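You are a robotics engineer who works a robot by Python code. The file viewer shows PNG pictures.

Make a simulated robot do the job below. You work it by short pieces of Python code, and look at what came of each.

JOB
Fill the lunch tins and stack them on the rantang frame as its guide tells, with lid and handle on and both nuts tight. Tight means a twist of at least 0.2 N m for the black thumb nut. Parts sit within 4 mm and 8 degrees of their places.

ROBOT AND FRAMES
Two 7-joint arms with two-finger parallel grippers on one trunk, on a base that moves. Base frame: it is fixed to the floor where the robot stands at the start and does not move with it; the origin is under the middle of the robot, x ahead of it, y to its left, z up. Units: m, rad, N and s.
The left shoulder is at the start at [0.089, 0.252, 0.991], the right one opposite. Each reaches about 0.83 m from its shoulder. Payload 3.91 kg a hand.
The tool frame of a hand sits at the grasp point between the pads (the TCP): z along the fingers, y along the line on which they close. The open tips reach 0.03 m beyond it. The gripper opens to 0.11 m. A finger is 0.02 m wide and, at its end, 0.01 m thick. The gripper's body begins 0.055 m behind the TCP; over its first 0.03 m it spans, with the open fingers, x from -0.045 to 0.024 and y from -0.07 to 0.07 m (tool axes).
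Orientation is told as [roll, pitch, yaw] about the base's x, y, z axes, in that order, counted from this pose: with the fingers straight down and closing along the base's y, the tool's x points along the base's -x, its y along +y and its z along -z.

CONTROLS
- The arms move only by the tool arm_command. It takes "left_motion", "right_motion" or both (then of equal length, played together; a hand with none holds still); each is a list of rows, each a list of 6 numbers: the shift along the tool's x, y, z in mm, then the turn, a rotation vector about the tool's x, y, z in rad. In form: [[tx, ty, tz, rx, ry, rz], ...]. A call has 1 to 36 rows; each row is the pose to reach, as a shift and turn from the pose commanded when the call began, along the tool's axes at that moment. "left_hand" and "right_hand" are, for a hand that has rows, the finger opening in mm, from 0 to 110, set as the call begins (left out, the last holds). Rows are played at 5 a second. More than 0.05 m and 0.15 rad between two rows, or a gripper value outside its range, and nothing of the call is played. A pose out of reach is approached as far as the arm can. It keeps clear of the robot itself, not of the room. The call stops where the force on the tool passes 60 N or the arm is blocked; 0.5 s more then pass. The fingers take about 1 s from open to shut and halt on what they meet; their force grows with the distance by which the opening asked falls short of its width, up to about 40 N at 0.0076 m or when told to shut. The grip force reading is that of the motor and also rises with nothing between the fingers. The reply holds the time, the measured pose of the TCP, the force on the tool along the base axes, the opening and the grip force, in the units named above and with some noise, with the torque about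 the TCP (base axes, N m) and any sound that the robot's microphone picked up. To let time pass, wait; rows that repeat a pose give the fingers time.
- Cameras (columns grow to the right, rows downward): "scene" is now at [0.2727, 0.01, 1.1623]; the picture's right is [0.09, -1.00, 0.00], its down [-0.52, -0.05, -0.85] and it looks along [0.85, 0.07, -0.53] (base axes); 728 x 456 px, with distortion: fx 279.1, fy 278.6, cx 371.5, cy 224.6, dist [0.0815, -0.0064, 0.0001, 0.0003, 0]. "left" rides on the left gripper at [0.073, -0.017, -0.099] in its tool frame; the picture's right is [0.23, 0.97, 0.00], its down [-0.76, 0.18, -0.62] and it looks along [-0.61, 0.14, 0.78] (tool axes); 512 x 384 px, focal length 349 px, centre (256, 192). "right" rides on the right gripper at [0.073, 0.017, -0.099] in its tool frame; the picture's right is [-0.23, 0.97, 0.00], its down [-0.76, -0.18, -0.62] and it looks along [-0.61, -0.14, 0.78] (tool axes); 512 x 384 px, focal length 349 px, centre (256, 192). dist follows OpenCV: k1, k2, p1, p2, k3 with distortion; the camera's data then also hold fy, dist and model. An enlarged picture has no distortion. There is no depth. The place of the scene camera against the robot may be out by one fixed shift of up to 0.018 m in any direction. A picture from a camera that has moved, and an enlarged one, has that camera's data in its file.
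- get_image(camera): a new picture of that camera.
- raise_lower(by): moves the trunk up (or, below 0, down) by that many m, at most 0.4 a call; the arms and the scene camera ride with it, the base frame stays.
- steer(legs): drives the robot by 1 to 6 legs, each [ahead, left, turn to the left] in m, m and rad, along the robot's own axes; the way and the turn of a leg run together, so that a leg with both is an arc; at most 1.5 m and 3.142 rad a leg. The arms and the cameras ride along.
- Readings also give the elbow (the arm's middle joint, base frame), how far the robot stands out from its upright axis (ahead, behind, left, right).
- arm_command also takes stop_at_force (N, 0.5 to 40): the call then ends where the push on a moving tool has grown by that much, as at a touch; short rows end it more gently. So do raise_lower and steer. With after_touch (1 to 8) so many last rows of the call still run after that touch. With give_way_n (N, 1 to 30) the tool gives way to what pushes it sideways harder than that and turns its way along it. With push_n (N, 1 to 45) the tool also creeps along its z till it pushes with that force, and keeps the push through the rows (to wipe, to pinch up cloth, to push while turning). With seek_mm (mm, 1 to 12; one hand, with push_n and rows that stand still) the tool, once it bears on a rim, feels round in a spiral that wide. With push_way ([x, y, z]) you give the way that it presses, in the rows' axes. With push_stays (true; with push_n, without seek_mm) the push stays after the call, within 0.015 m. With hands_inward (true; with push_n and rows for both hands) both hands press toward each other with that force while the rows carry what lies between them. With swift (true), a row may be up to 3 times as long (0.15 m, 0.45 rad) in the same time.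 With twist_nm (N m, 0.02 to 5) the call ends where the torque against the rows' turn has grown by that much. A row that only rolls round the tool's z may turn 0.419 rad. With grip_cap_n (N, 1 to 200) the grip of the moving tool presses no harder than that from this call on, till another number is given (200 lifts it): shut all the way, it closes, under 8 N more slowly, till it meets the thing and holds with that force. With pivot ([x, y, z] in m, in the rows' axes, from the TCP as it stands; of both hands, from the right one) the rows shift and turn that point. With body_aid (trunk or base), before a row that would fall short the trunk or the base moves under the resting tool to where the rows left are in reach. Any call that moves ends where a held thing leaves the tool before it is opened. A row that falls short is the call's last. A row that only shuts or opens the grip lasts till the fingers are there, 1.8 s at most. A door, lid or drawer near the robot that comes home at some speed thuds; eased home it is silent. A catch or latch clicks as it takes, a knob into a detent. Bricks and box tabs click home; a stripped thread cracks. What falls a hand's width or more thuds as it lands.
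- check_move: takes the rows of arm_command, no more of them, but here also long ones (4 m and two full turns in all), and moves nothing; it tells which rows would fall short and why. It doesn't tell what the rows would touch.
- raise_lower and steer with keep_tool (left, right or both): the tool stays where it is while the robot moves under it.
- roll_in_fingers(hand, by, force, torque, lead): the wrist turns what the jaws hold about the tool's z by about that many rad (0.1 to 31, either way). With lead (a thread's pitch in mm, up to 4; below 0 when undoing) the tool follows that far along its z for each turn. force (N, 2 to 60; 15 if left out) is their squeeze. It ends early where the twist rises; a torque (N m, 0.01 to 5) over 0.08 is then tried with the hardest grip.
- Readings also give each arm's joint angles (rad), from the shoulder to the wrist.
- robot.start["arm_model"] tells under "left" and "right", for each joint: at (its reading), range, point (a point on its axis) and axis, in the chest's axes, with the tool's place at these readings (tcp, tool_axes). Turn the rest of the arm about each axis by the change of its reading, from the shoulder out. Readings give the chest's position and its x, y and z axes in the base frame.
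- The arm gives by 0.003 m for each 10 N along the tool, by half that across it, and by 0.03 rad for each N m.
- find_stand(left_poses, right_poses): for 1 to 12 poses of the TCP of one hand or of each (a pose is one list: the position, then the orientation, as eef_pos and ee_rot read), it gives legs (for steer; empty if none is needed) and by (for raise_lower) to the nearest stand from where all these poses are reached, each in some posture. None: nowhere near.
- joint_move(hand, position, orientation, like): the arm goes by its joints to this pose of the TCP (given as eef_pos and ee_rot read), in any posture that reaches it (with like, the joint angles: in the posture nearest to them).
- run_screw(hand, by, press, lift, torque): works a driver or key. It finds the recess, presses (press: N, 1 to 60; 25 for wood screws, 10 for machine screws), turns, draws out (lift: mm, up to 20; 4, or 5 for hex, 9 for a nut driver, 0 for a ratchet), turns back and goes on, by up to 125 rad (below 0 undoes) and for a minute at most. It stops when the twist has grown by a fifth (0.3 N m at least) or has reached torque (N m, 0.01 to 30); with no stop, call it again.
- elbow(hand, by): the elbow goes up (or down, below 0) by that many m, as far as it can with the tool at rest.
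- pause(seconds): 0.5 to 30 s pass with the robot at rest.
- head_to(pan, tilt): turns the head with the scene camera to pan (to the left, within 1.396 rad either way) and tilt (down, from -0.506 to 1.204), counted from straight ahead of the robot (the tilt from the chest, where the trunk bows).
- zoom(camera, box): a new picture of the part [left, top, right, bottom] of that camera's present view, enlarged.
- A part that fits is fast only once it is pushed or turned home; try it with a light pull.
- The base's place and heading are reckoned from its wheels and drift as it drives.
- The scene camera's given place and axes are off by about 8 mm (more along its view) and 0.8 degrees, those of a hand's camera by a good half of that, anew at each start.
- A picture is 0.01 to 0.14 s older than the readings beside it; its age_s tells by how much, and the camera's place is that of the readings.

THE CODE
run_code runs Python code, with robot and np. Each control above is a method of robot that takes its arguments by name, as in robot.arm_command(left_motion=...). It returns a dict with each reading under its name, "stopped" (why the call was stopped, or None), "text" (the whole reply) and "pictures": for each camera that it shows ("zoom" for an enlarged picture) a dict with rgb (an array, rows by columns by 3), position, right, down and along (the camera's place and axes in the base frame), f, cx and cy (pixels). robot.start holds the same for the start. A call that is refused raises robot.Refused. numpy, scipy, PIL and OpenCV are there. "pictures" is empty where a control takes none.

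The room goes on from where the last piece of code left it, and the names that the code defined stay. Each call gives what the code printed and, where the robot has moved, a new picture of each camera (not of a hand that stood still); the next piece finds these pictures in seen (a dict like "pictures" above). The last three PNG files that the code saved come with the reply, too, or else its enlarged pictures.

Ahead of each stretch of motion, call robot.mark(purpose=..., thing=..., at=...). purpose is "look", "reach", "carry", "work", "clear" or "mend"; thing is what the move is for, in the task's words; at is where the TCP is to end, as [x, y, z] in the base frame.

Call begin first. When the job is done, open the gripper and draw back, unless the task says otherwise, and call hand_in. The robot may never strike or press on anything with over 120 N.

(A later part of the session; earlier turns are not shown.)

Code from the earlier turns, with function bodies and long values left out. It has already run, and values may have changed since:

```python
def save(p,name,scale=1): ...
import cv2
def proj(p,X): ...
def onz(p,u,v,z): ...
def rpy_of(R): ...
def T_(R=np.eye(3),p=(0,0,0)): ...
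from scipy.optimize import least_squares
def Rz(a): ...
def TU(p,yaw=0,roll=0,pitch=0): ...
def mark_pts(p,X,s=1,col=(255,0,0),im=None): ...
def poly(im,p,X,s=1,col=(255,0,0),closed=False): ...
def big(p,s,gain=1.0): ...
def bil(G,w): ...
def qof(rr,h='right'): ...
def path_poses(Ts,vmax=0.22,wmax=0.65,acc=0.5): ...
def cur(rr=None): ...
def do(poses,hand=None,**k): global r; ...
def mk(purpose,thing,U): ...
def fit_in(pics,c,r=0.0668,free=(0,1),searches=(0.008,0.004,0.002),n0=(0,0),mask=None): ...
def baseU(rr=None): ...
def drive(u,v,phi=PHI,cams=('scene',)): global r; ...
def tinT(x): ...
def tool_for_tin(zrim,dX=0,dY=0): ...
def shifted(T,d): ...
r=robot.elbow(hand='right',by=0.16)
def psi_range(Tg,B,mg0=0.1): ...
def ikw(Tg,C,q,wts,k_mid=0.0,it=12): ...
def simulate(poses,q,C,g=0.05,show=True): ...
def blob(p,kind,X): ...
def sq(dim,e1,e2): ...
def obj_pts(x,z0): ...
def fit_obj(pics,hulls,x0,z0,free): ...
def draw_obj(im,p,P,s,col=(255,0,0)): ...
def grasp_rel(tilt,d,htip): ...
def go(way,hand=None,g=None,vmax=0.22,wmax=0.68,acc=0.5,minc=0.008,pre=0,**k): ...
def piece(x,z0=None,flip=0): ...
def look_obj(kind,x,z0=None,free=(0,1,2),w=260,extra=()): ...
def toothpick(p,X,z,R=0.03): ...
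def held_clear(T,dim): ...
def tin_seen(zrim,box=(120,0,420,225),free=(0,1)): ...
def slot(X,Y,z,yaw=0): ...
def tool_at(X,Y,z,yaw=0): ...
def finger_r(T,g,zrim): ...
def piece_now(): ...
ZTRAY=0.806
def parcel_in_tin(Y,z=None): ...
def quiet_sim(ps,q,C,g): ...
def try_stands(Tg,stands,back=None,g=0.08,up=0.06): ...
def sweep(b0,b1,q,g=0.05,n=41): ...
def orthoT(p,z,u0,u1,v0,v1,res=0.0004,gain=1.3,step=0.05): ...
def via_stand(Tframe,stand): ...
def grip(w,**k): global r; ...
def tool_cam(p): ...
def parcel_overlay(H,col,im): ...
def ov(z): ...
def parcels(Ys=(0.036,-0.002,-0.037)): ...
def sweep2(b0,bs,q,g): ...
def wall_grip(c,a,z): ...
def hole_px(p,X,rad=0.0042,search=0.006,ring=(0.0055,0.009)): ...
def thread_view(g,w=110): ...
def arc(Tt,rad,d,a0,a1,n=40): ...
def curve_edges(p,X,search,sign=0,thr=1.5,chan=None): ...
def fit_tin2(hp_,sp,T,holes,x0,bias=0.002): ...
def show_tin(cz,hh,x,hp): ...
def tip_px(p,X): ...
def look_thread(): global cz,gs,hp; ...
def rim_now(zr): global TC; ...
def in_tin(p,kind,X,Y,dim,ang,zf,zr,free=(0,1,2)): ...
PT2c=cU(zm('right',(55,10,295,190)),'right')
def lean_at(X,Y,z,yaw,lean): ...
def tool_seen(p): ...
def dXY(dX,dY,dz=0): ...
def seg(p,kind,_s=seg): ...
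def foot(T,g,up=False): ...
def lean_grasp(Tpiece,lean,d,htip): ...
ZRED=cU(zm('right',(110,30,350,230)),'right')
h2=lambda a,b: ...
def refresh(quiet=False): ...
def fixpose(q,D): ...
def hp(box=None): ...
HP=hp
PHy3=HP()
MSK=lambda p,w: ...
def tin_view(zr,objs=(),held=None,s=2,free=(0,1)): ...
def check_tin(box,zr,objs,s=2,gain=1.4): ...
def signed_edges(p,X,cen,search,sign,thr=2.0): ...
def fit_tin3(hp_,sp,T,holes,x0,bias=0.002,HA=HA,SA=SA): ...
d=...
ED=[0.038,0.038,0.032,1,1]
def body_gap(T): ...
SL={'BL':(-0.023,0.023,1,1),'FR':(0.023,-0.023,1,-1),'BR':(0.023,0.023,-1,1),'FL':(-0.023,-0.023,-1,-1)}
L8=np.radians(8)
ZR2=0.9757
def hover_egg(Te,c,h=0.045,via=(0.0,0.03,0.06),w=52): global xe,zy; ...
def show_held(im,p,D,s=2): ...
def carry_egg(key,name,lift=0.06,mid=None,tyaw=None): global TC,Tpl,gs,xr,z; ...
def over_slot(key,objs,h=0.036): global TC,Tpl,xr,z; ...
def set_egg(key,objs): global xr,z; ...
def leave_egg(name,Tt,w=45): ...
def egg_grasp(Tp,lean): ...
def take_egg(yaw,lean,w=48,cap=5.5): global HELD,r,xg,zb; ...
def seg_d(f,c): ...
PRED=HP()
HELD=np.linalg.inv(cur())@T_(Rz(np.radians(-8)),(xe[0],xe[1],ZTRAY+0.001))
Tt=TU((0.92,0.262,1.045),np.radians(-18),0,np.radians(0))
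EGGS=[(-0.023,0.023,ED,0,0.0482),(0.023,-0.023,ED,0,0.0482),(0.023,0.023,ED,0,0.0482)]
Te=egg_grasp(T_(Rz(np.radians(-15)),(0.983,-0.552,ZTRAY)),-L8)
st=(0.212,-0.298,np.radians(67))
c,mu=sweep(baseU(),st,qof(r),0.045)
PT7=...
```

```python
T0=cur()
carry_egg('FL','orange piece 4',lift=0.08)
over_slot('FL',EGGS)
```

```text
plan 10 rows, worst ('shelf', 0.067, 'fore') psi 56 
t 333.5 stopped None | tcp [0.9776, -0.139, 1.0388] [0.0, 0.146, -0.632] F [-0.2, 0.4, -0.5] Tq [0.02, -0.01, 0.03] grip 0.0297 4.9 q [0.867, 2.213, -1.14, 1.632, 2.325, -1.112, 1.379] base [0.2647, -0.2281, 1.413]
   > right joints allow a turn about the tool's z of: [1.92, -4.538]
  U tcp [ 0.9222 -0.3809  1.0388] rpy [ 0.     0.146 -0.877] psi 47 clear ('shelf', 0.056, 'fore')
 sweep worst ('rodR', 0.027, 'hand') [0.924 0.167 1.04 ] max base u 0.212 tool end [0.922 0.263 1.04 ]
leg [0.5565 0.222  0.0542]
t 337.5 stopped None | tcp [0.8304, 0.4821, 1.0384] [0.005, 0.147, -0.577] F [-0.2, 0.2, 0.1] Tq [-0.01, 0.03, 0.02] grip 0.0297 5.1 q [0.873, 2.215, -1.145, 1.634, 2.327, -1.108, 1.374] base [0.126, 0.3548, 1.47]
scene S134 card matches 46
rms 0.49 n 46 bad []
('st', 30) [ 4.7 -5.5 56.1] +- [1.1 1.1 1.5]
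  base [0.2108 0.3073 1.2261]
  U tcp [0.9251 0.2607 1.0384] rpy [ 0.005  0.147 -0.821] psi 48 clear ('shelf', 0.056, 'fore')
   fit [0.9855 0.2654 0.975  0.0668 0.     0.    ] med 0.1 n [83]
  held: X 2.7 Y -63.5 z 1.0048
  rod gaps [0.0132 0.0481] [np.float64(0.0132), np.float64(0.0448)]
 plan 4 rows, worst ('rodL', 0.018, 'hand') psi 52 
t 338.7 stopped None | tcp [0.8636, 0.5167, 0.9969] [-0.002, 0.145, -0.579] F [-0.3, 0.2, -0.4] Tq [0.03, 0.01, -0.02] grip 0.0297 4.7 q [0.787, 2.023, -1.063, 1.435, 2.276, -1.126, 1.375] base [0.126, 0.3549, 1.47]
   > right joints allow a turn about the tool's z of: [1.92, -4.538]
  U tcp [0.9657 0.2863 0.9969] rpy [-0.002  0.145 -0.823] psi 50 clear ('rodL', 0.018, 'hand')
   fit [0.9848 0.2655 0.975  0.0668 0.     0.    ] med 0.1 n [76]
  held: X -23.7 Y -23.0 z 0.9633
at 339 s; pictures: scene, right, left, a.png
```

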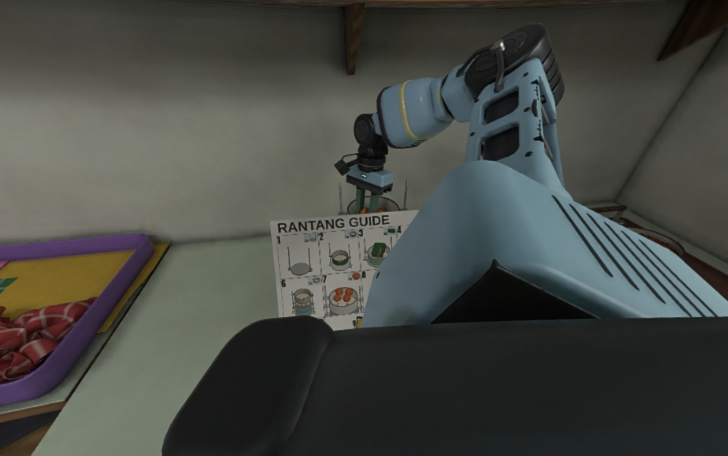

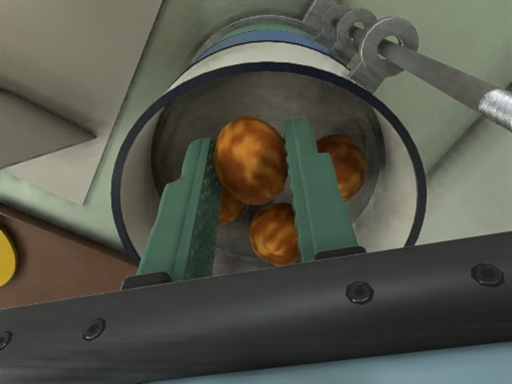

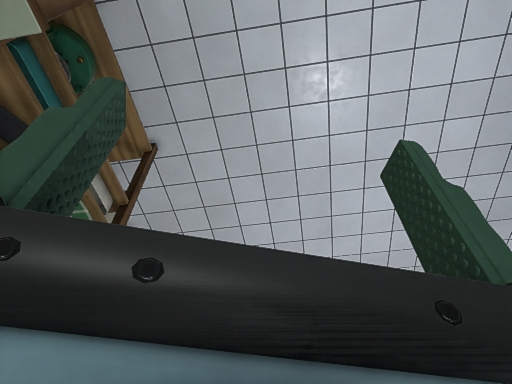

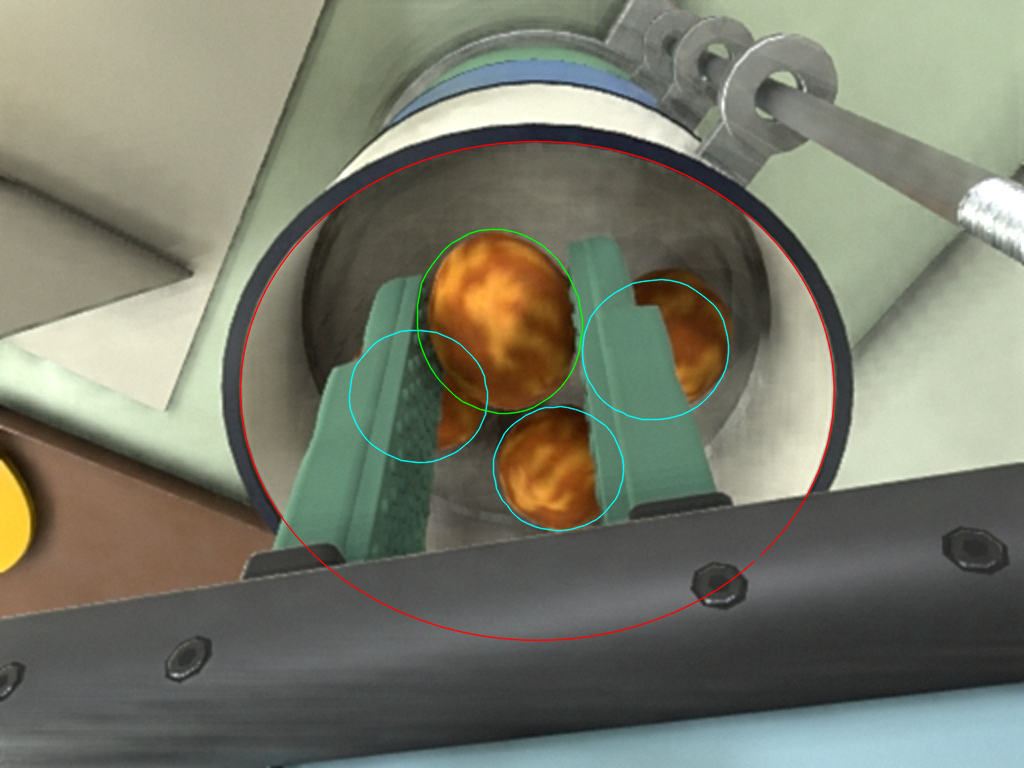

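```python
SL['FL']=(-0.024,-0.024,-1,-1); HELD[2,3]+=0.001
set_egg('FL',EGGS)
```

```text
shift -0.2 -0.9 down 35.3
t 341.1 stopped stopped in row 9 (right hand): the force on the tool changed by as much as was asked; the commanded pose now lies on the row's line, as far along as the tool got | tcp [0.8643, 0.5172, 0.9631] [-0.002, 0.145, -0.579] F [-0.6, 0.4, 0.2] Tq [0.0, 0.0, 0.03] grip 0.0297 5.0 q [0.784, 1.97, -1.11, 1.428, 2.262, -1.059, 1.372] base [0.126, 0.3549, 1.47]
   > right joints allow a turn about the tool's z of: [1.92, -4.538]
   > stopped in row 9 (right hand): the force on the tool changed by as much as was asked; the commanded pose now lies on the row's line, as far along as the tool got
  U tcp [0.9665 0.2866 0.9631] rpy [-0.002  0.145 -0.823] psi 48 clear ('rodL', 0.017, 'hand')
   fit [0.9859 0.2657 0.9761 0.0668 0.     0.    ] med 0.14 n [48]
  held: X -23.8 Y -23.4 z 0.9285
at 341 s; pictures: scene, right, a.png
```

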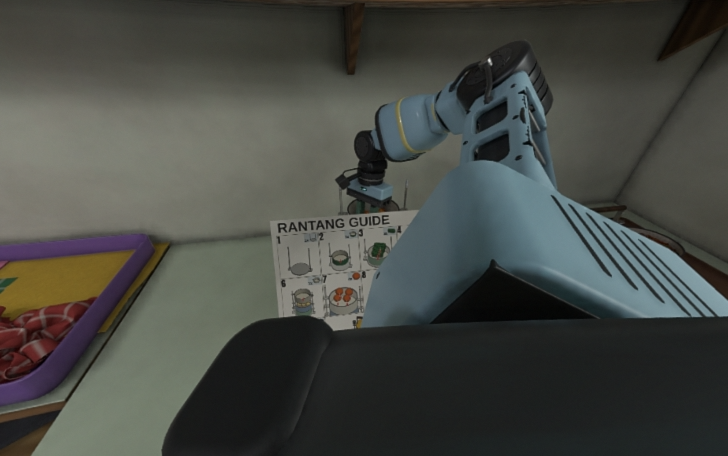

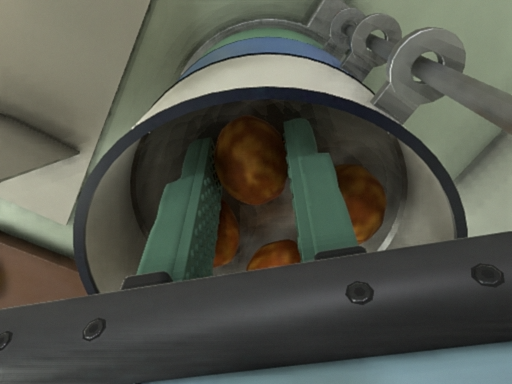

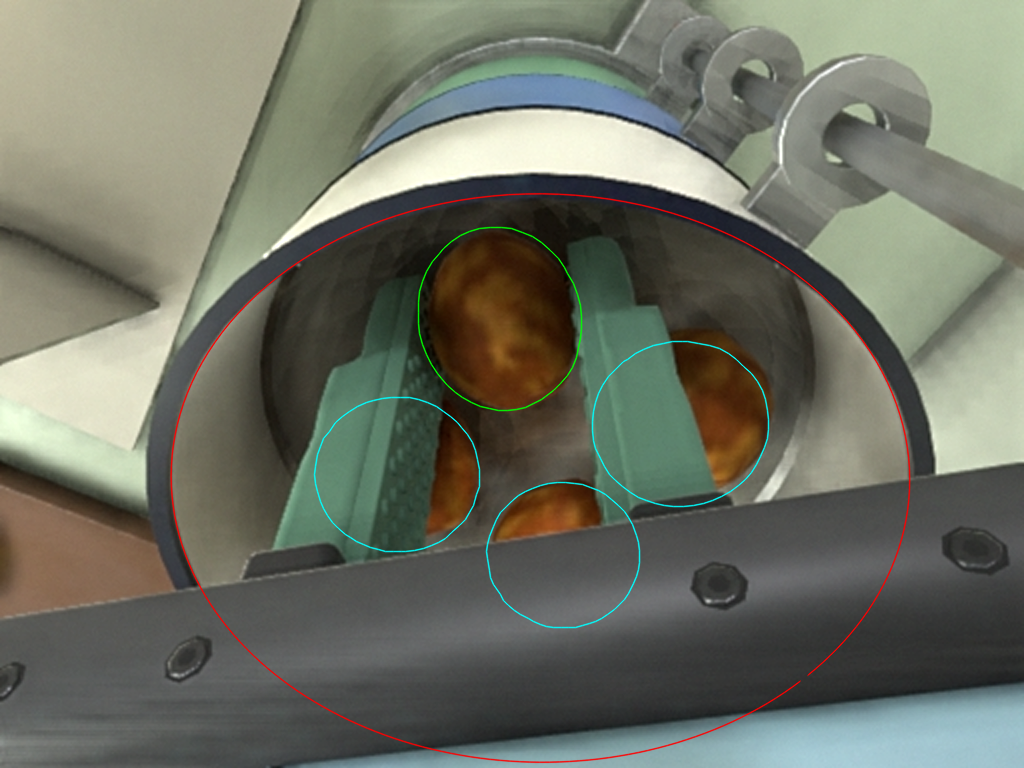

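```python
def food_level(p,c0,angs,mask=None,s=2,fitz=False):
    x,rg,_=fit_in([p],[*c0,0.863],free=(0,1,2) if fitz else (0,1),mask=mask)
    a=cv2.GaussianBlur(np.asarray(p['rgb']).astype(np.float32),(0,0),0.8); ratio=(a[...,2]/(a[...,0]+1)).astype(np.float32)
    im=big(p,s,1.4); out=[]
    for an in angs:
        t=np.radians(an); d=np.arange(0.003,0.035,0.00025); X=np.c_[np.full_like(d,x[0]+0.0668*np.cos(t)),np.full_like(d,x[1]+0.0668*np.sin(t)),x[2]-d]; w=proj(p,X)
        if w.min()<1 or w[:,0].max()>510 or w[:,1].max()>382: continue
        v=bil(ratio,w); j=np.argmax(v<0.55)
        if v[0]>0.6 and j>0: out.append((an,round(d[j]*1000,1))); mark_pts(p,X[j],s,(0,255,255),im=im)
    poly(im,p,rg,s); print(out); return im
save(food_level(PRED,(0.877,-0.504),range(-40,50,8),mask=lambda p,w:w[:,1]<200),'a.png')
save(food_level(ZRED,(0.878,-0.506),range(-180,0,10)),'b.png')
save(food_level(PHy3,(0.878,-0.506),range(-180,0,10),mask=lambda p,w:w[:,0]<120),'c.png')
```

```text
fit [ 0.8758 -0.5028  0.863   0.0668  0.      0.    ] med 0.09 n [42]
[(-32, np.float64(18.0)), (-24, np.float64(17.5)), (-16, np.float64(18.5)), (-8, np.float64(17.0)), (0, np.float64(17.0)), (8, np.float64(16.3)), (16, np.float64(18.8)), (24, np.float64(15.8)), (32, np.float64(18.3))]
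   fit [ 0.8787 -0.5029  0.863   0.0668  0.      0.    ] med 0.12 n [89]
[(-180, np.float64(16.8)), (-170, np.float64(15.8)), (-110, np.float64(17.5)), (-100, np.float64(17.8)), (-90, np.float64(14.5)), (-80, np.float64(17.3)), (-70, np.float64(16.5)), (-60, np.float64(16.3)), (-50, np.float64(18.0)), (-40, np.float64(15.8)), (-30, np.float64(18.8)), (-20, np.float64(22.8)), (-10, np.float64(18.8))]
   fit [ 0.8803 -0.5053  0.863   0.0668  0.      0.    ] med 0.32 n [56]
[(-130, np.float64(14.3)), (-120, np.float64(17.0)), (-110, np.float64(18.3)), (-100, np.float64(17.5)), (-90, np.float64(17.0)), (-80, np.float64(21.5)), (-70, np.float64(20.8)), (-60, np.float64(9.5)), (-50, np.float64(4.3))]
at 341 s; pictures: a.png, b.png, c.png
```

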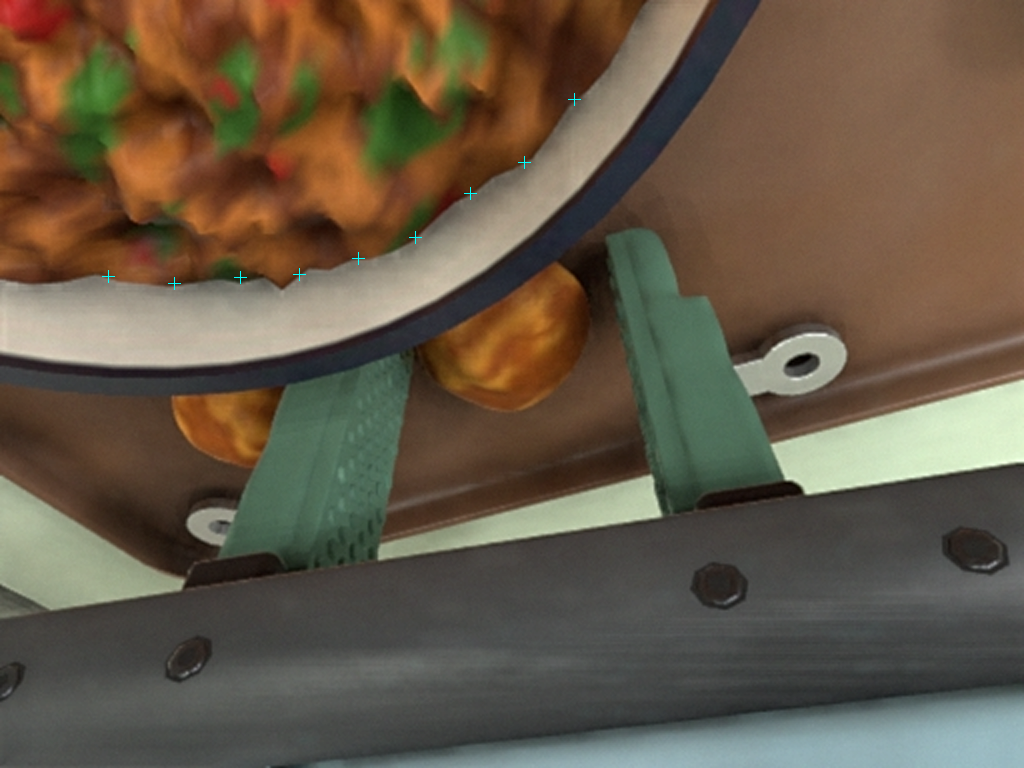

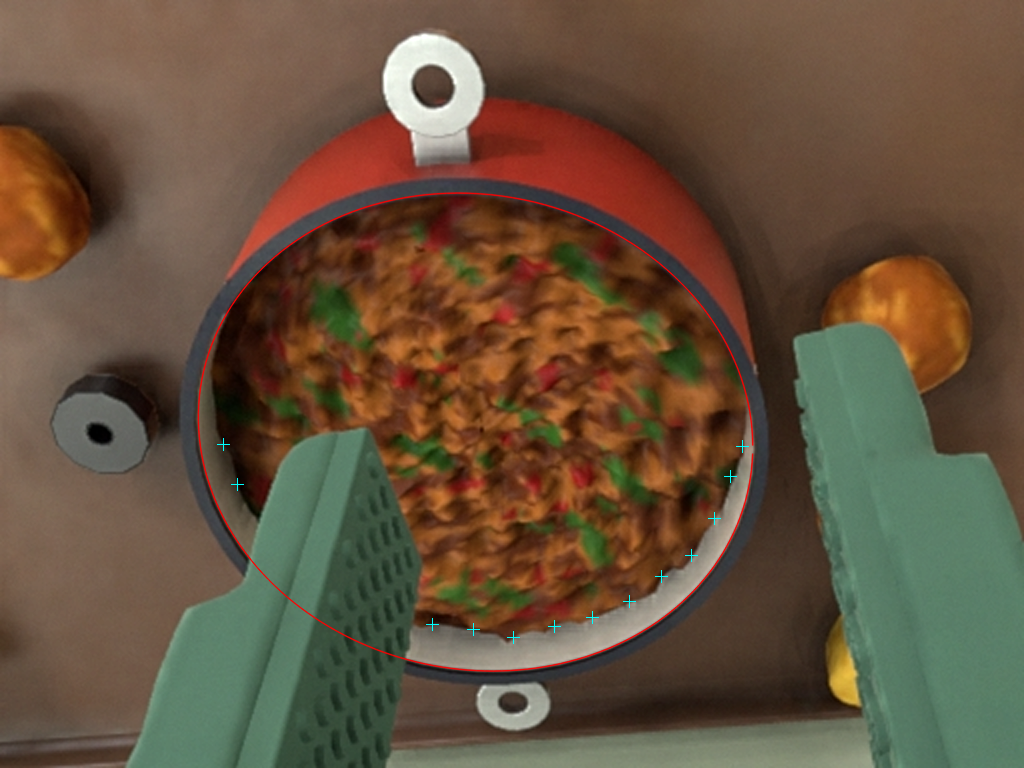

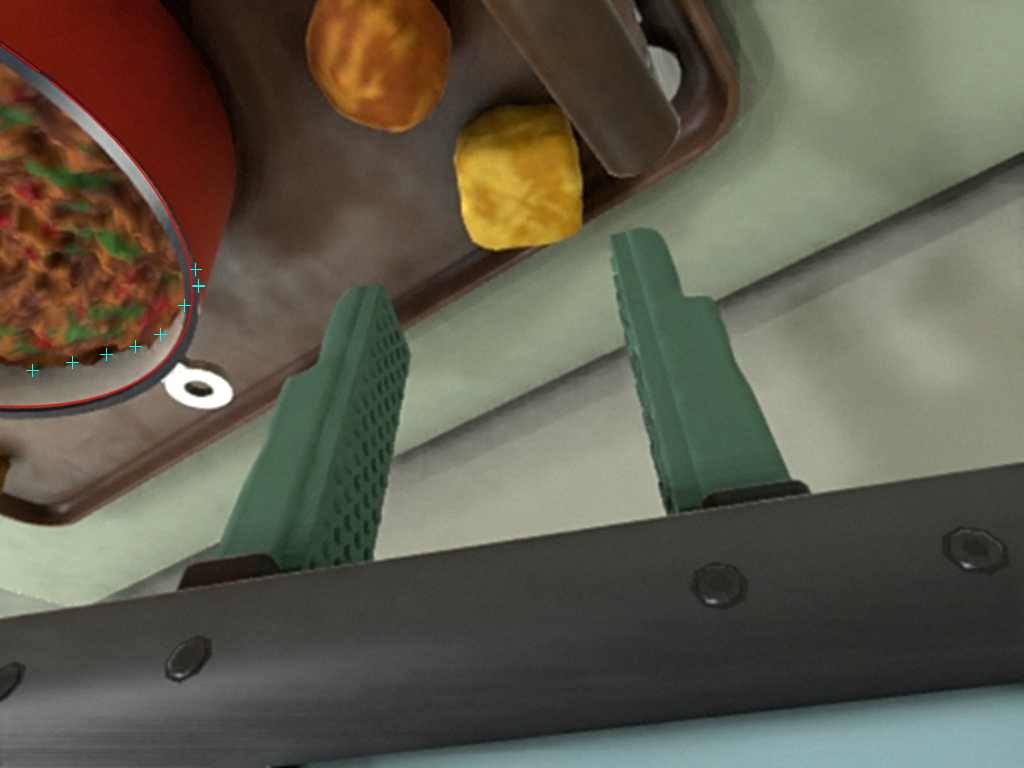

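```python
Tt=TU((0.92,0.262,1.048),np.radians(50))
T0=cur(); mk('clear','orange piece 4',Tt)
way=[shifted(T0,[0,0,0.02]),shifted(T0,[0,0,0.048]),TU((0.945,0.27,1.035),np.radians(-15),0,np.radians(4)),Tt]
ps=[T0,T0]+path_poses([T0]+way,vmax=0.2,wmax=0.7); print('  rod gaps',np.min([body_gap(T) for T in ps],0))
_=go(way,hand=43,pre=2,g=0.043,vmax=0.2,wmax=0.7)
EGGS=[(a*0.023,b*0.023,ED,0,0.0482) for a in(-1,1) for b in(-1,1)]
z,xr=check_tin((30,40,350,280),ZR2,EGGS)
Tr=wall_grip((0.877,-0.504),-0.02,0.879); print(Tr[:3,3],rpy_of(Tr[:3,:3]))
try_stands(Tr,[(-0.2,56),(-0.12,50),(-0.06,45),(0.0,42)],g=0.02)
```

```text
rod gaps [0.0128 0.0455]
 plan 18 rows, worst ('rodL', 0.017, 'hand') psi 65 
t 345.3 stopped None | tcp [0.8223, 0.4823, 1.0473] [0.0, -0.005, 1.117] F [0.1, -1.0, -0.4] Tq [0.03, 0.03, 0.06] grip 0.0436 0.1 q [1.098, 2.19, -1.136, 1.749, 1.981, -1.229, -0.061] base [0.126, 0.3549, 1.47]
   > right joints allow a turn about the tool's z of: [3.665, -2.967]
  U tcp [0.9173 0.2628 1.0473] rpy [-0.    -0.005  0.873] psi 60 clear ('guide', 0.052, 'hand')
   fit [0.9831 0.2662 0.9751 0.0668 0.     0.    ] med 0.11 n [124]
[ 0.8088 -0.5026  0.879 ] [0.     0.     1.5508]
-0.2 56 rows 12 psi 54 -> 67 True margin 0.17 0.17 clear 0.053 q4 1.86 from [ 0.89 -0.42]
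-0.12 50 rows 13 psi 55 -> 68 True margin 0.25 0.25 clear 0.103 q4 1.69 from [ 0.86 -0.41]
-0.06 45 rows 14 psi 55 -> 69 True margin 0.34 0.34 clear 0.116 q4 1.53 from [ 0.83 -0.4 ]
0.0 42 rows 14 psi 54 -> 69 True margin 0.36 0.38 clear 0.116 q4 1.34 from [ 0.81 -0.37]
at 345 s; pictures: scene, right, a.png
```

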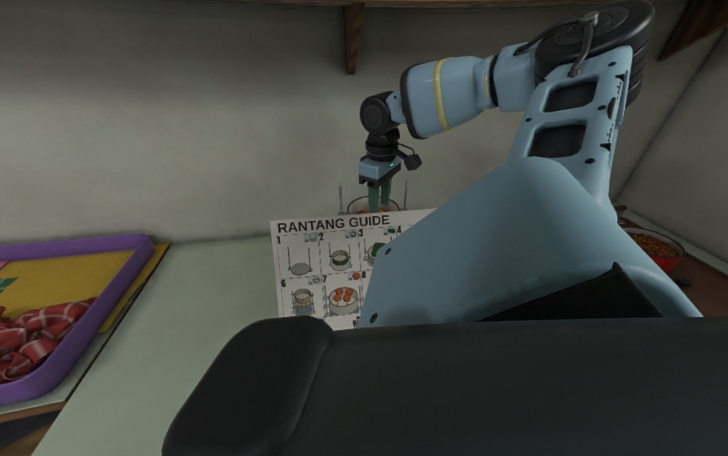

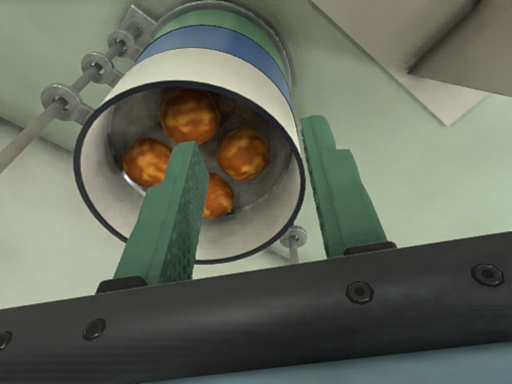

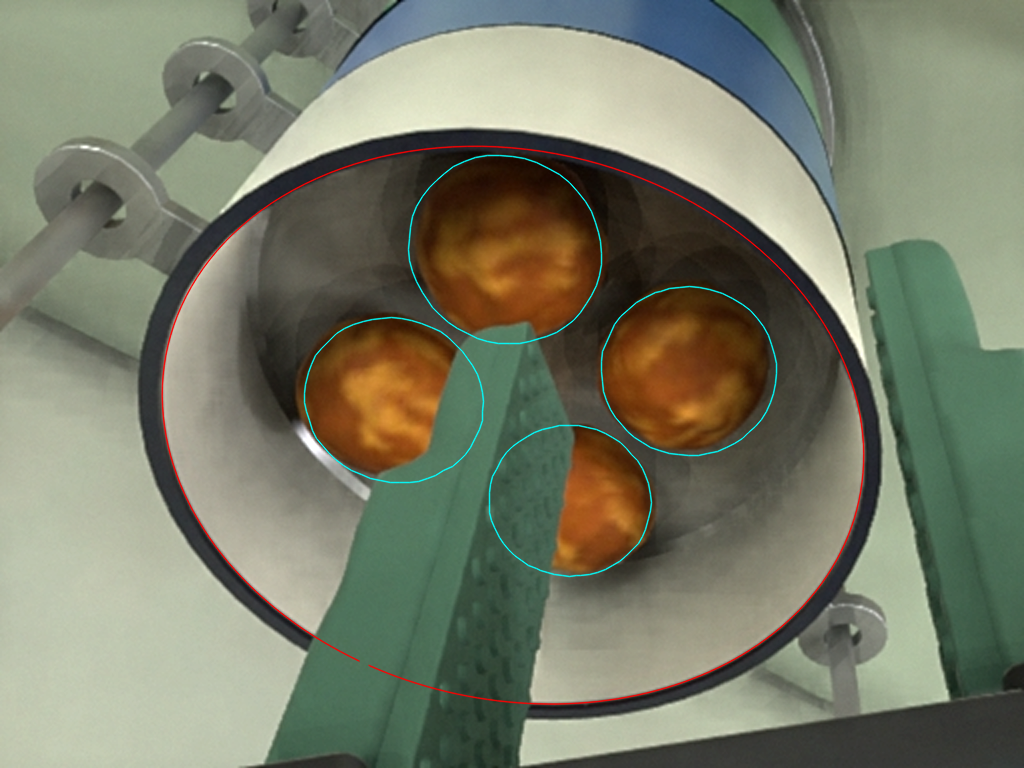

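```python
def lug_line(P_,c,a0,zr=0.863,mask=None):
    x,_,_=fit_in([P_],[*c,zr],free=(0,1),mask=mask); out=[]
    for s in(-1,1):
        X=np.array([x[0]+s*0.0862*np.cos(a0),x[1]+s*0.0862*np.sin(a0),zr-0.0095]); w=proj(P_,X)
        if 5<w[0]<507 and 5<w[1]<380:
            w=hole_px(P_,X,search=0.006); Xh=onz(P_,*w,zr-0.0095); out.append(Xh); d=s*(Xh[:2]-x[:2]); print('   lug',s,w.round(1),Xh,'ang %.3f r %.4f'%(np.arctan2(d[1],d[0]),np.linalg.norm(d)))
    if len(out)==2: d=out[1]-out[0]; print('  line %.3f len %.4f'%(np.arctan2(d[1],d[0]),np.linalg.norm(d)))
lug_line(ZRED,(0.8787,-0.5029),1.55); lug_line(PT2c,(0.877,-0.503),1.55); lug_line(PT7,(0.877,-0.503),1.55)
st=(0.205,-0.12,np.radians(49)); c,mu=sweep(baseU(),st,qof(r),0.044)
mk('reach','red tin',Tr)
if c>0.015 and mu<0.232: gs=drive(*st)
```

```text
fit [ 0.8787 -0.5029  0.863   0.0668  0.      0.    ] med 0.1 n [89]
   lug -1 [255.8 351.2] [ 0.8764 -0.5903  0.8535] ang 1.544 r 0.0874
   lug 1 [215.9  42.9] [ 0.88   -0.417   0.8535] ang 1.556 r 0.0860
  line 1.550 len 0.1733
   fit [ 0.8761 -0.5002  0.863   0.0668  0.      0.    ] med 0.13 n [99]
   lug -1 [ 48.9 208.1] [ 0.8747 -0.5869  0.8535] ang 1.555 r 0.0867
   lug 1 [461.3 264.4] [ 0.8781 -0.4138  0.8535] ang 1.547 r 0.0864
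  line 1.551 len 0.1731
   fit [ 0.8785 -0.4996  0.863   0.0668  0.      0.    ] med 0.27 n [104]
   lug -1 [ 50.9 134.6] [ 0.8768 -0.5866  0.8535] ang 1.551 r 0.0870
   lug 1 [193.8  26.8] [ 0.8801 -0.4154  0.8535] ang 1.552 r 0.0842
  line 1.552 len 0.1712
 sweep worst ('rodR', 0.025, 'hand') [0.924 0.2   1.048] max base u 0.228 tool end [ 0.851 -0.413  1.048]
leg [-0.3738 -0.2123 -0.3709]
t 348.1 stopped None | tcp [0.9154, -0.1997, 1.0475] [0.0, -0.005, 0.735] F [-0.3, 0.3, -0.6] Tq [-0.04, 0.0, -0.03] grip 0.0436 0.1 q [1.098, 2.19, -1.136, 1.749, 1.983, -1.227, -0.059] base [0.2199, -0.0588, 1.084]
scene S135 card matches 29
rms 0.58 n 29 bad []
('st', 31) [ 4.7 -7.  66.3] +- [0.9 1.  1.4]
  base [ 0.2027 -0.1162  0.8503]
  U tcp [ 0.8467 -0.4144  1.0475] rpy [ 0.    -0.005  0.501] psi 60 clear ('shelf', 0.114, 'wrist')
at 348 s; pictures: scene, right, left, 758_zoom.png
```

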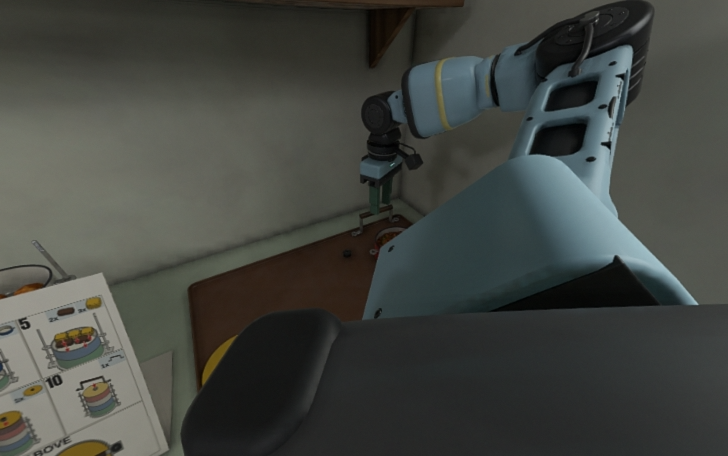

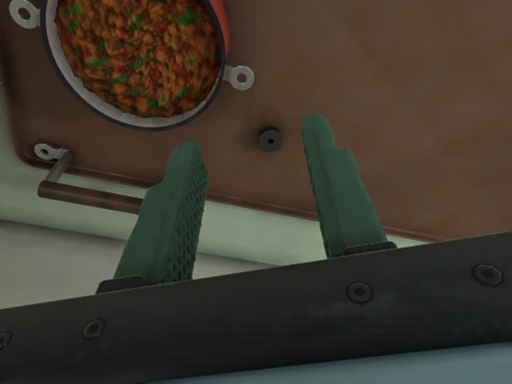

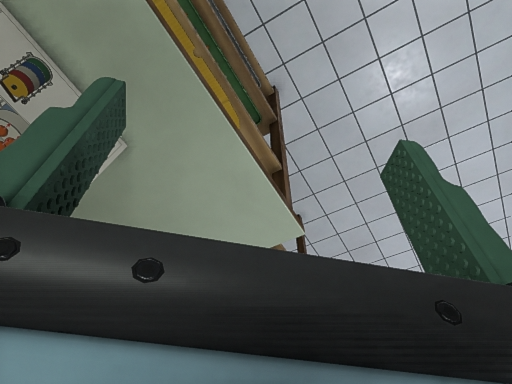

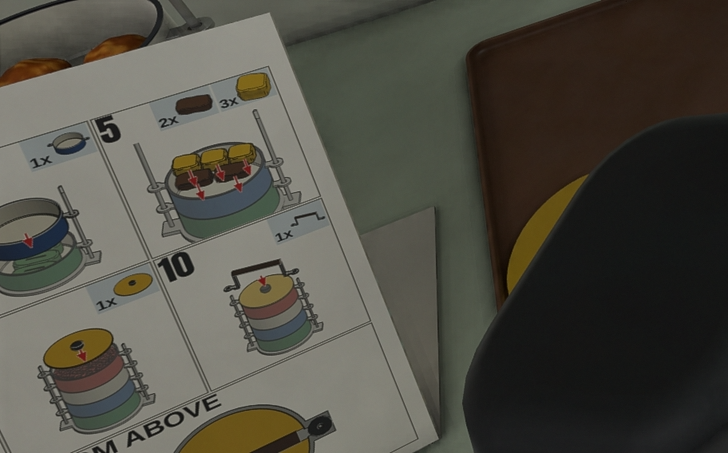

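```python
P_=HP(); lug_line(P_,(0.877,-0.503),1.551,mask=lambda p,w:w[:,1]<135); x,_,_=fit_in([P_],[0.877,-0.503,0.863],free=(0,1),mask=lambda p,w:w[:,1]<135)
ZNUT1=HP((240,110,300,170))
cR_=x[:2].copy(); Tr=wall_grip(cR_,1.551-np.pi/2,0.879)
_=go([TU(Tr[:3,3]+[0.005,0.02,0.095],1.25),shifted(Tr,[0,0,0.026])],hand=16,grip_cap_n=200,wmax=0.7)
P_=HP(); x,rg,_=fit_in([P_],[*cR_,0.863],free=(0,1,2),mask=MSK)
im=big(P_,2,1.4); poly(im,P_,rg,2); mark_pts(P_,[[x[0]+s*0.0862*np.cos(1.551),x[1]+s*0.0862*np.sin(1.551),x[2]-0.0095] for s in(-1,1)],2,im=im); save(im,'a.png')
print(np.linalg.inv(cur())@np.r_[x[:3],1])
```

```text
fit [ 0.875  -0.5004  0.863   0.0668  0.      0.    ] med 0.18 n [97]
   lug -1 [23.9 13. ] [ 0.8736 -0.5866  0.8535] ang 1.555 r 0.0862
   lug 1 [241.4  77.4] [ 0.877  -0.415   0.8535] ang 1.546 r 0.0855
  line 1.551 len 0.1717
   fit [ 0.875  -0.5004  0.863   0.0668  0.      0.    ] med 0.18 n [97]
 plan 10 rows, worst ('wall', 0.111, 'elbow') psi 55 
t 350.4 stopped None | tcp [0.8959, -0.2936, 0.9053] [0.002, -0.003, 1.786] F [-0.2, -1.6, -0.1] Tq [-0.03, 0.02, 0.0] grip 0.0158 0.1 q [1.363, 2.143, -1.717, 1.691, 1.854, -0.929, -1.272] base [0.2211, -0.0619, 1.086]
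   > right joints allow a turn about the tool's z of: [4.887, -1.745]
  U tcp [ 0.8059 -0.5012  0.9053] rpy [ 0.002 -0.003  1.552] psi 52 clear ('wall', 0.111, 'fore')
   fit [ 0.8755 -0.5013  0.8617  0.0668  0.      0.    ] med 0.09 n [39]
[-0.001  -0.0696  0.0434  1.    ]
at 350 s; pictures: scene, right, a.png
```

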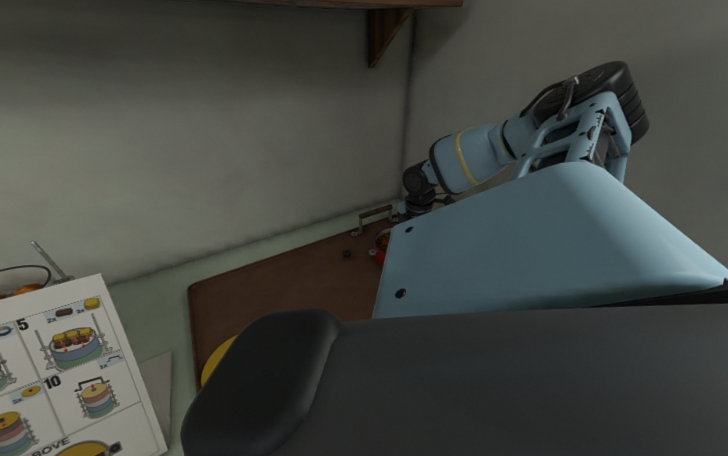

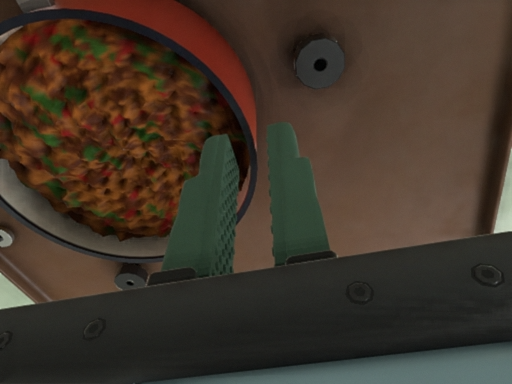

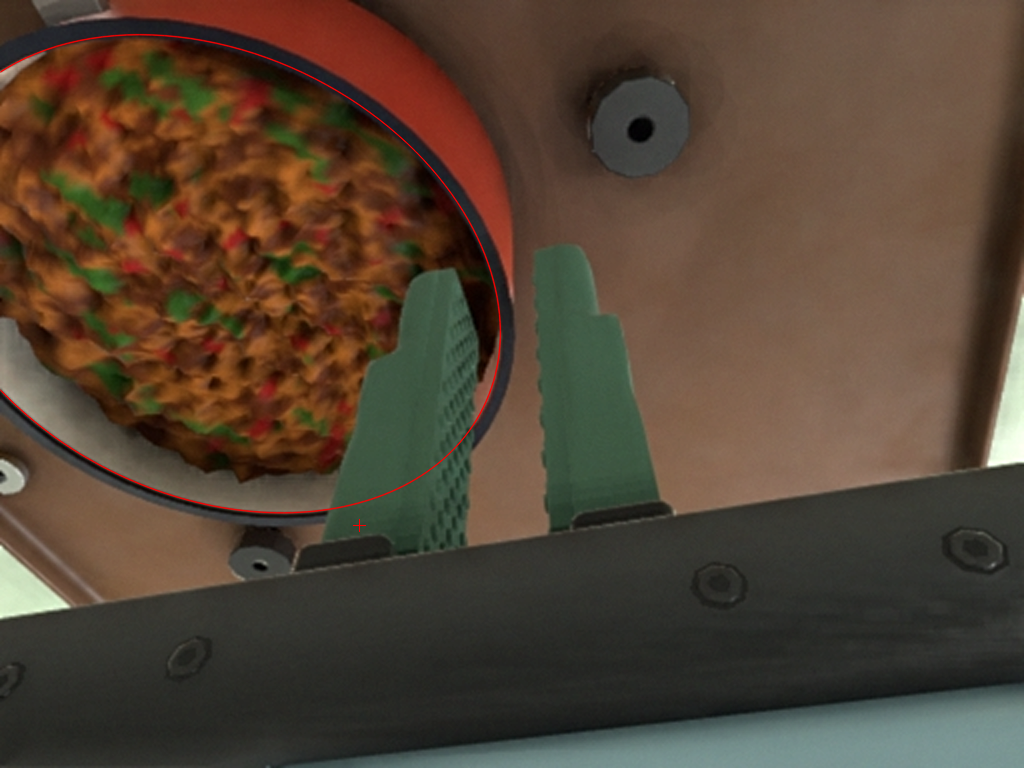

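```python
T0=cur(); ZNUT3=HP((285,30,355,95))
_=do([T0@T_(p=(-0.0008*min(1,z_/0.008),-0.0012*min(1,z_/0.008),z_)) for z_ in (0.005,0.010,0.015,0.019,0.023,0.026,0.0285)],stop_at_force=2)
P_=HP(); x,rg,_=fit_in([P_],[*x[:2],0.8617],free=(0,1,2),mask=MSK); d=np.linalg.inv(cur())@np.r_[x[:3],1]; print(d)
z=HP((150,90,330,225)); im=big(z,2,1.6); poly(im,z,rg,2); save(im,'a.png')
```

```text
t 352.6 stopped stopped in row 7 (right hand): the force on the tool changed by as much as was asked; the commanded pose now lies on the row's line, as far along as the tool got | tcp [0.8982, -0.2923, 0.8774] [0.002, -0.001, 1.784] F [0.1, 0.3, -0.4] Tq [-0.02, 0.01, 0.0] grip 0.0158 0.0 q [1.368, 2.087, -1.787, 1.658, 1.848, -0.859, -1.264] base [0.2211, -0.0619, 1.086]
   > right joints allow a turn about the tool's z of: [4.887, -1.745]
   > stopped in row 7 (right hand): the force on the tool changed by as much as was asked; the commanded pose now lies on the row's line, as far along as the tool got
  U tcp [ 0.8085 -0.5005  0.8774] rpy [ 0.002 -0.001  1.55 ] psi 49 clear ('wall', 0.114, 'fore')
Traceback (most recent call last):
  File "code225", line 3, in <module>
    P_=HP(); x,rg,_=fit_in([P_],[*x[:2],0.8617],free=(0,1,2),mask=MSK); d=np.linalg.inv(cur())@np.r_[x[:3],1]; print(d)
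                    ~~~~~~^^^^^^^^^^^^^^^^^^^^^^^^^^^^^^^^^^^^^^^^^^^^
  File "code46", line 28, in fit_in
    s=least_squares(f,x[free],loss='cauchy',f_scale=max(0.4,se*200)); x[free]=s.x
  File "code46", line 27, in f
    return 1000*np.concatenate([np.linalg.norm(onplane(p,w,z[:3],nrm(z))-z[:3],axis=1)-z[3] for p,w in zip(pics,pts) if len(w)])
                ~~~~~~~~~~~~~~^^^^^^^^^^^^^^^^^^^^^^^^^^^^^^^^^^^^^^^^^^^^^^^^^^^^^^^^^^^^^^^^^^^^^^^^^^^^^^^^^^^^^^^^^^^^^^^^^^
ValueError: need at least one array to concatenate
at 353 s; pictures: scene, right, 768_zoom.png
```

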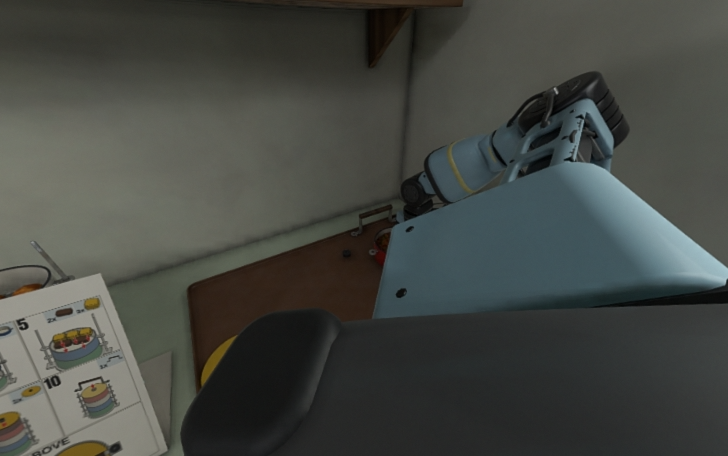

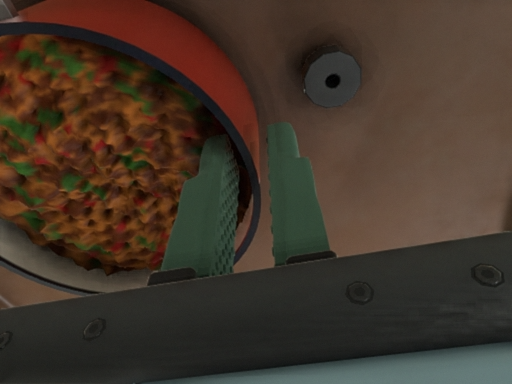

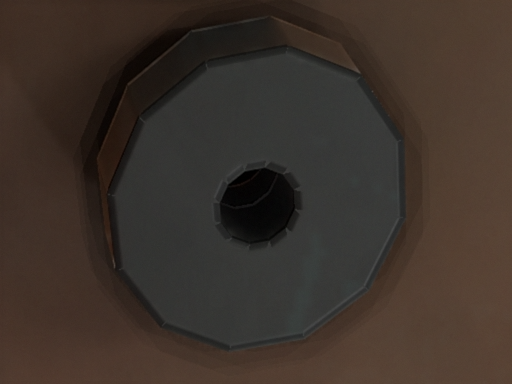

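```python
def blue(p):
    a=cv2.GaussianBlur(np.asarray(p['rgb']).astype(np.float32),(0,0),0.8); q=dict(p); g=np.clip(a[...,2]/(a[...,0]+a[...,2]+4)*400,0,255); q['rgb']=np.dstack([g,g,g]).astype(np.uint8); return q
def fit_red(p,x0,free=(0,1,2),arcs=(((0.0668,0,-100,-5),1),((0.07,0,-100,-5),-1),((0.07,0,150,200),-1))):
    x=np.array(x0,float); T=cur(); pb=blue(p); free=list(free)
    for se in(8,4,2.5):
        Tt=T@tinT(x); E=[(a,signed_edges(pb,arc(Tt,*a),Tt[:3,3],se,sg,3)) for a,sg in arcs]
        def f(y):
            z=x.copy(); z[free]=y; Tt=T@tinT(z); return np.concatenate([[(proj(p,arc(Tt,*a))[i]-q)@n for i,q,n in ed] for a,ed in E if ed])
        s=least_squares(f,x[free],loss='cauchy',f_scale=1,x_scale=0.001); x[free]=s.x
    print('red',(x*1000).round(1),np.median(np.abs(s.fun)).round(2),[len(e[1]) for e in E])
    im=big(p,2,1.6); Tt=T@tinT(x)
    for rr in(0.0668,0.07): poly(im,p,arc(Tt,rr,0,0,360,120),2,(0,255,255))
    save(im,'a.png'); return x
P_=HP(); xR=fit_red(P_,[0,-0.0684,0.0155,0,0,0])
```

```text
red [  0.2 -68.4  13.6   0.    0.    0. ] 0.29 [40, 39, 0]
at 353 s; pictures: a.png
```

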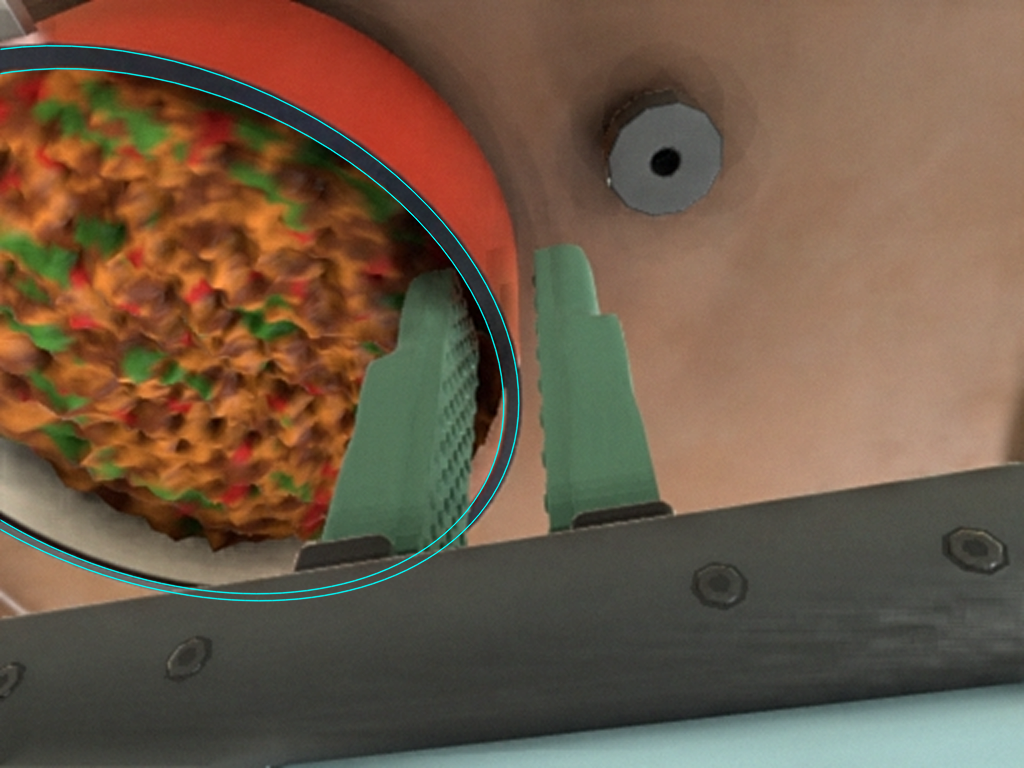

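```python
grip(0,grip_cap_n=200)
PR0=HP(); T0=cur(); TR0=T0.copy()
mk('carry','red tin',tool_for_tin(1.031))
_=do([shifted(T0,[0,0,z_]) for z_ in(0.002,0.005,0.009,0.012,0.012,0.012)])
P_=HP(); d=np.abs(np.asarray(P_['rgb']).astype(int)-np.asarray(PR0['rgb']).astype(int)).clip(0,255).astype(np.uint8)
save(np.hstack([big(PR0,1,1.6),big(P_,1,1.6)]),'b.png')
xR1=fit_red(P_,xR,free=(0,1,2,3,4))
```

```text
t 353.1 stopped None | tcp [0.8977, -0.2914, 0.8779] [-0.001, -0.003, 1.781] F [0.3, -0.2, 0.3] Tq [-0.01, -0.01, -0.05] grip 0.0049 40.0 q [1.368, 2.086, -1.785, 1.658, 1.848, -0.86, -1.26] base [0.2211, -0.0619, 1.086]
   > right joints allow a turn about the tool's z of: [4.887, -1.745]
t 354.5 stopped None | tcp [0.8974, -0.2894, 0.8882] [-0.001, -0.003, 1.781] F [-0.8, 0.4, -4.2] Tq [-0.07, 0.28, 0.02] grip 0.0049 40.2 q [1.36, 2.108, -1.752, 1.679, 1.845, -0.883, -1.255] base [0.2211, -0.0619, 1.086]
   > right joints allow a turn about the tool's z of: [4.887, -1.745]
  U tcp [ 0.8084 -0.4975  0.8882] rpy [-0.001 -0.003  1.547] psi 50 clear ('wall', 0.114, 'fore')
red [ -0.1 -67.3  15.7 -41.4  12.5   0. ] 0.38 [37, 32, 3]
at 355 s; pictures: scene, right, b.png, a.png
```

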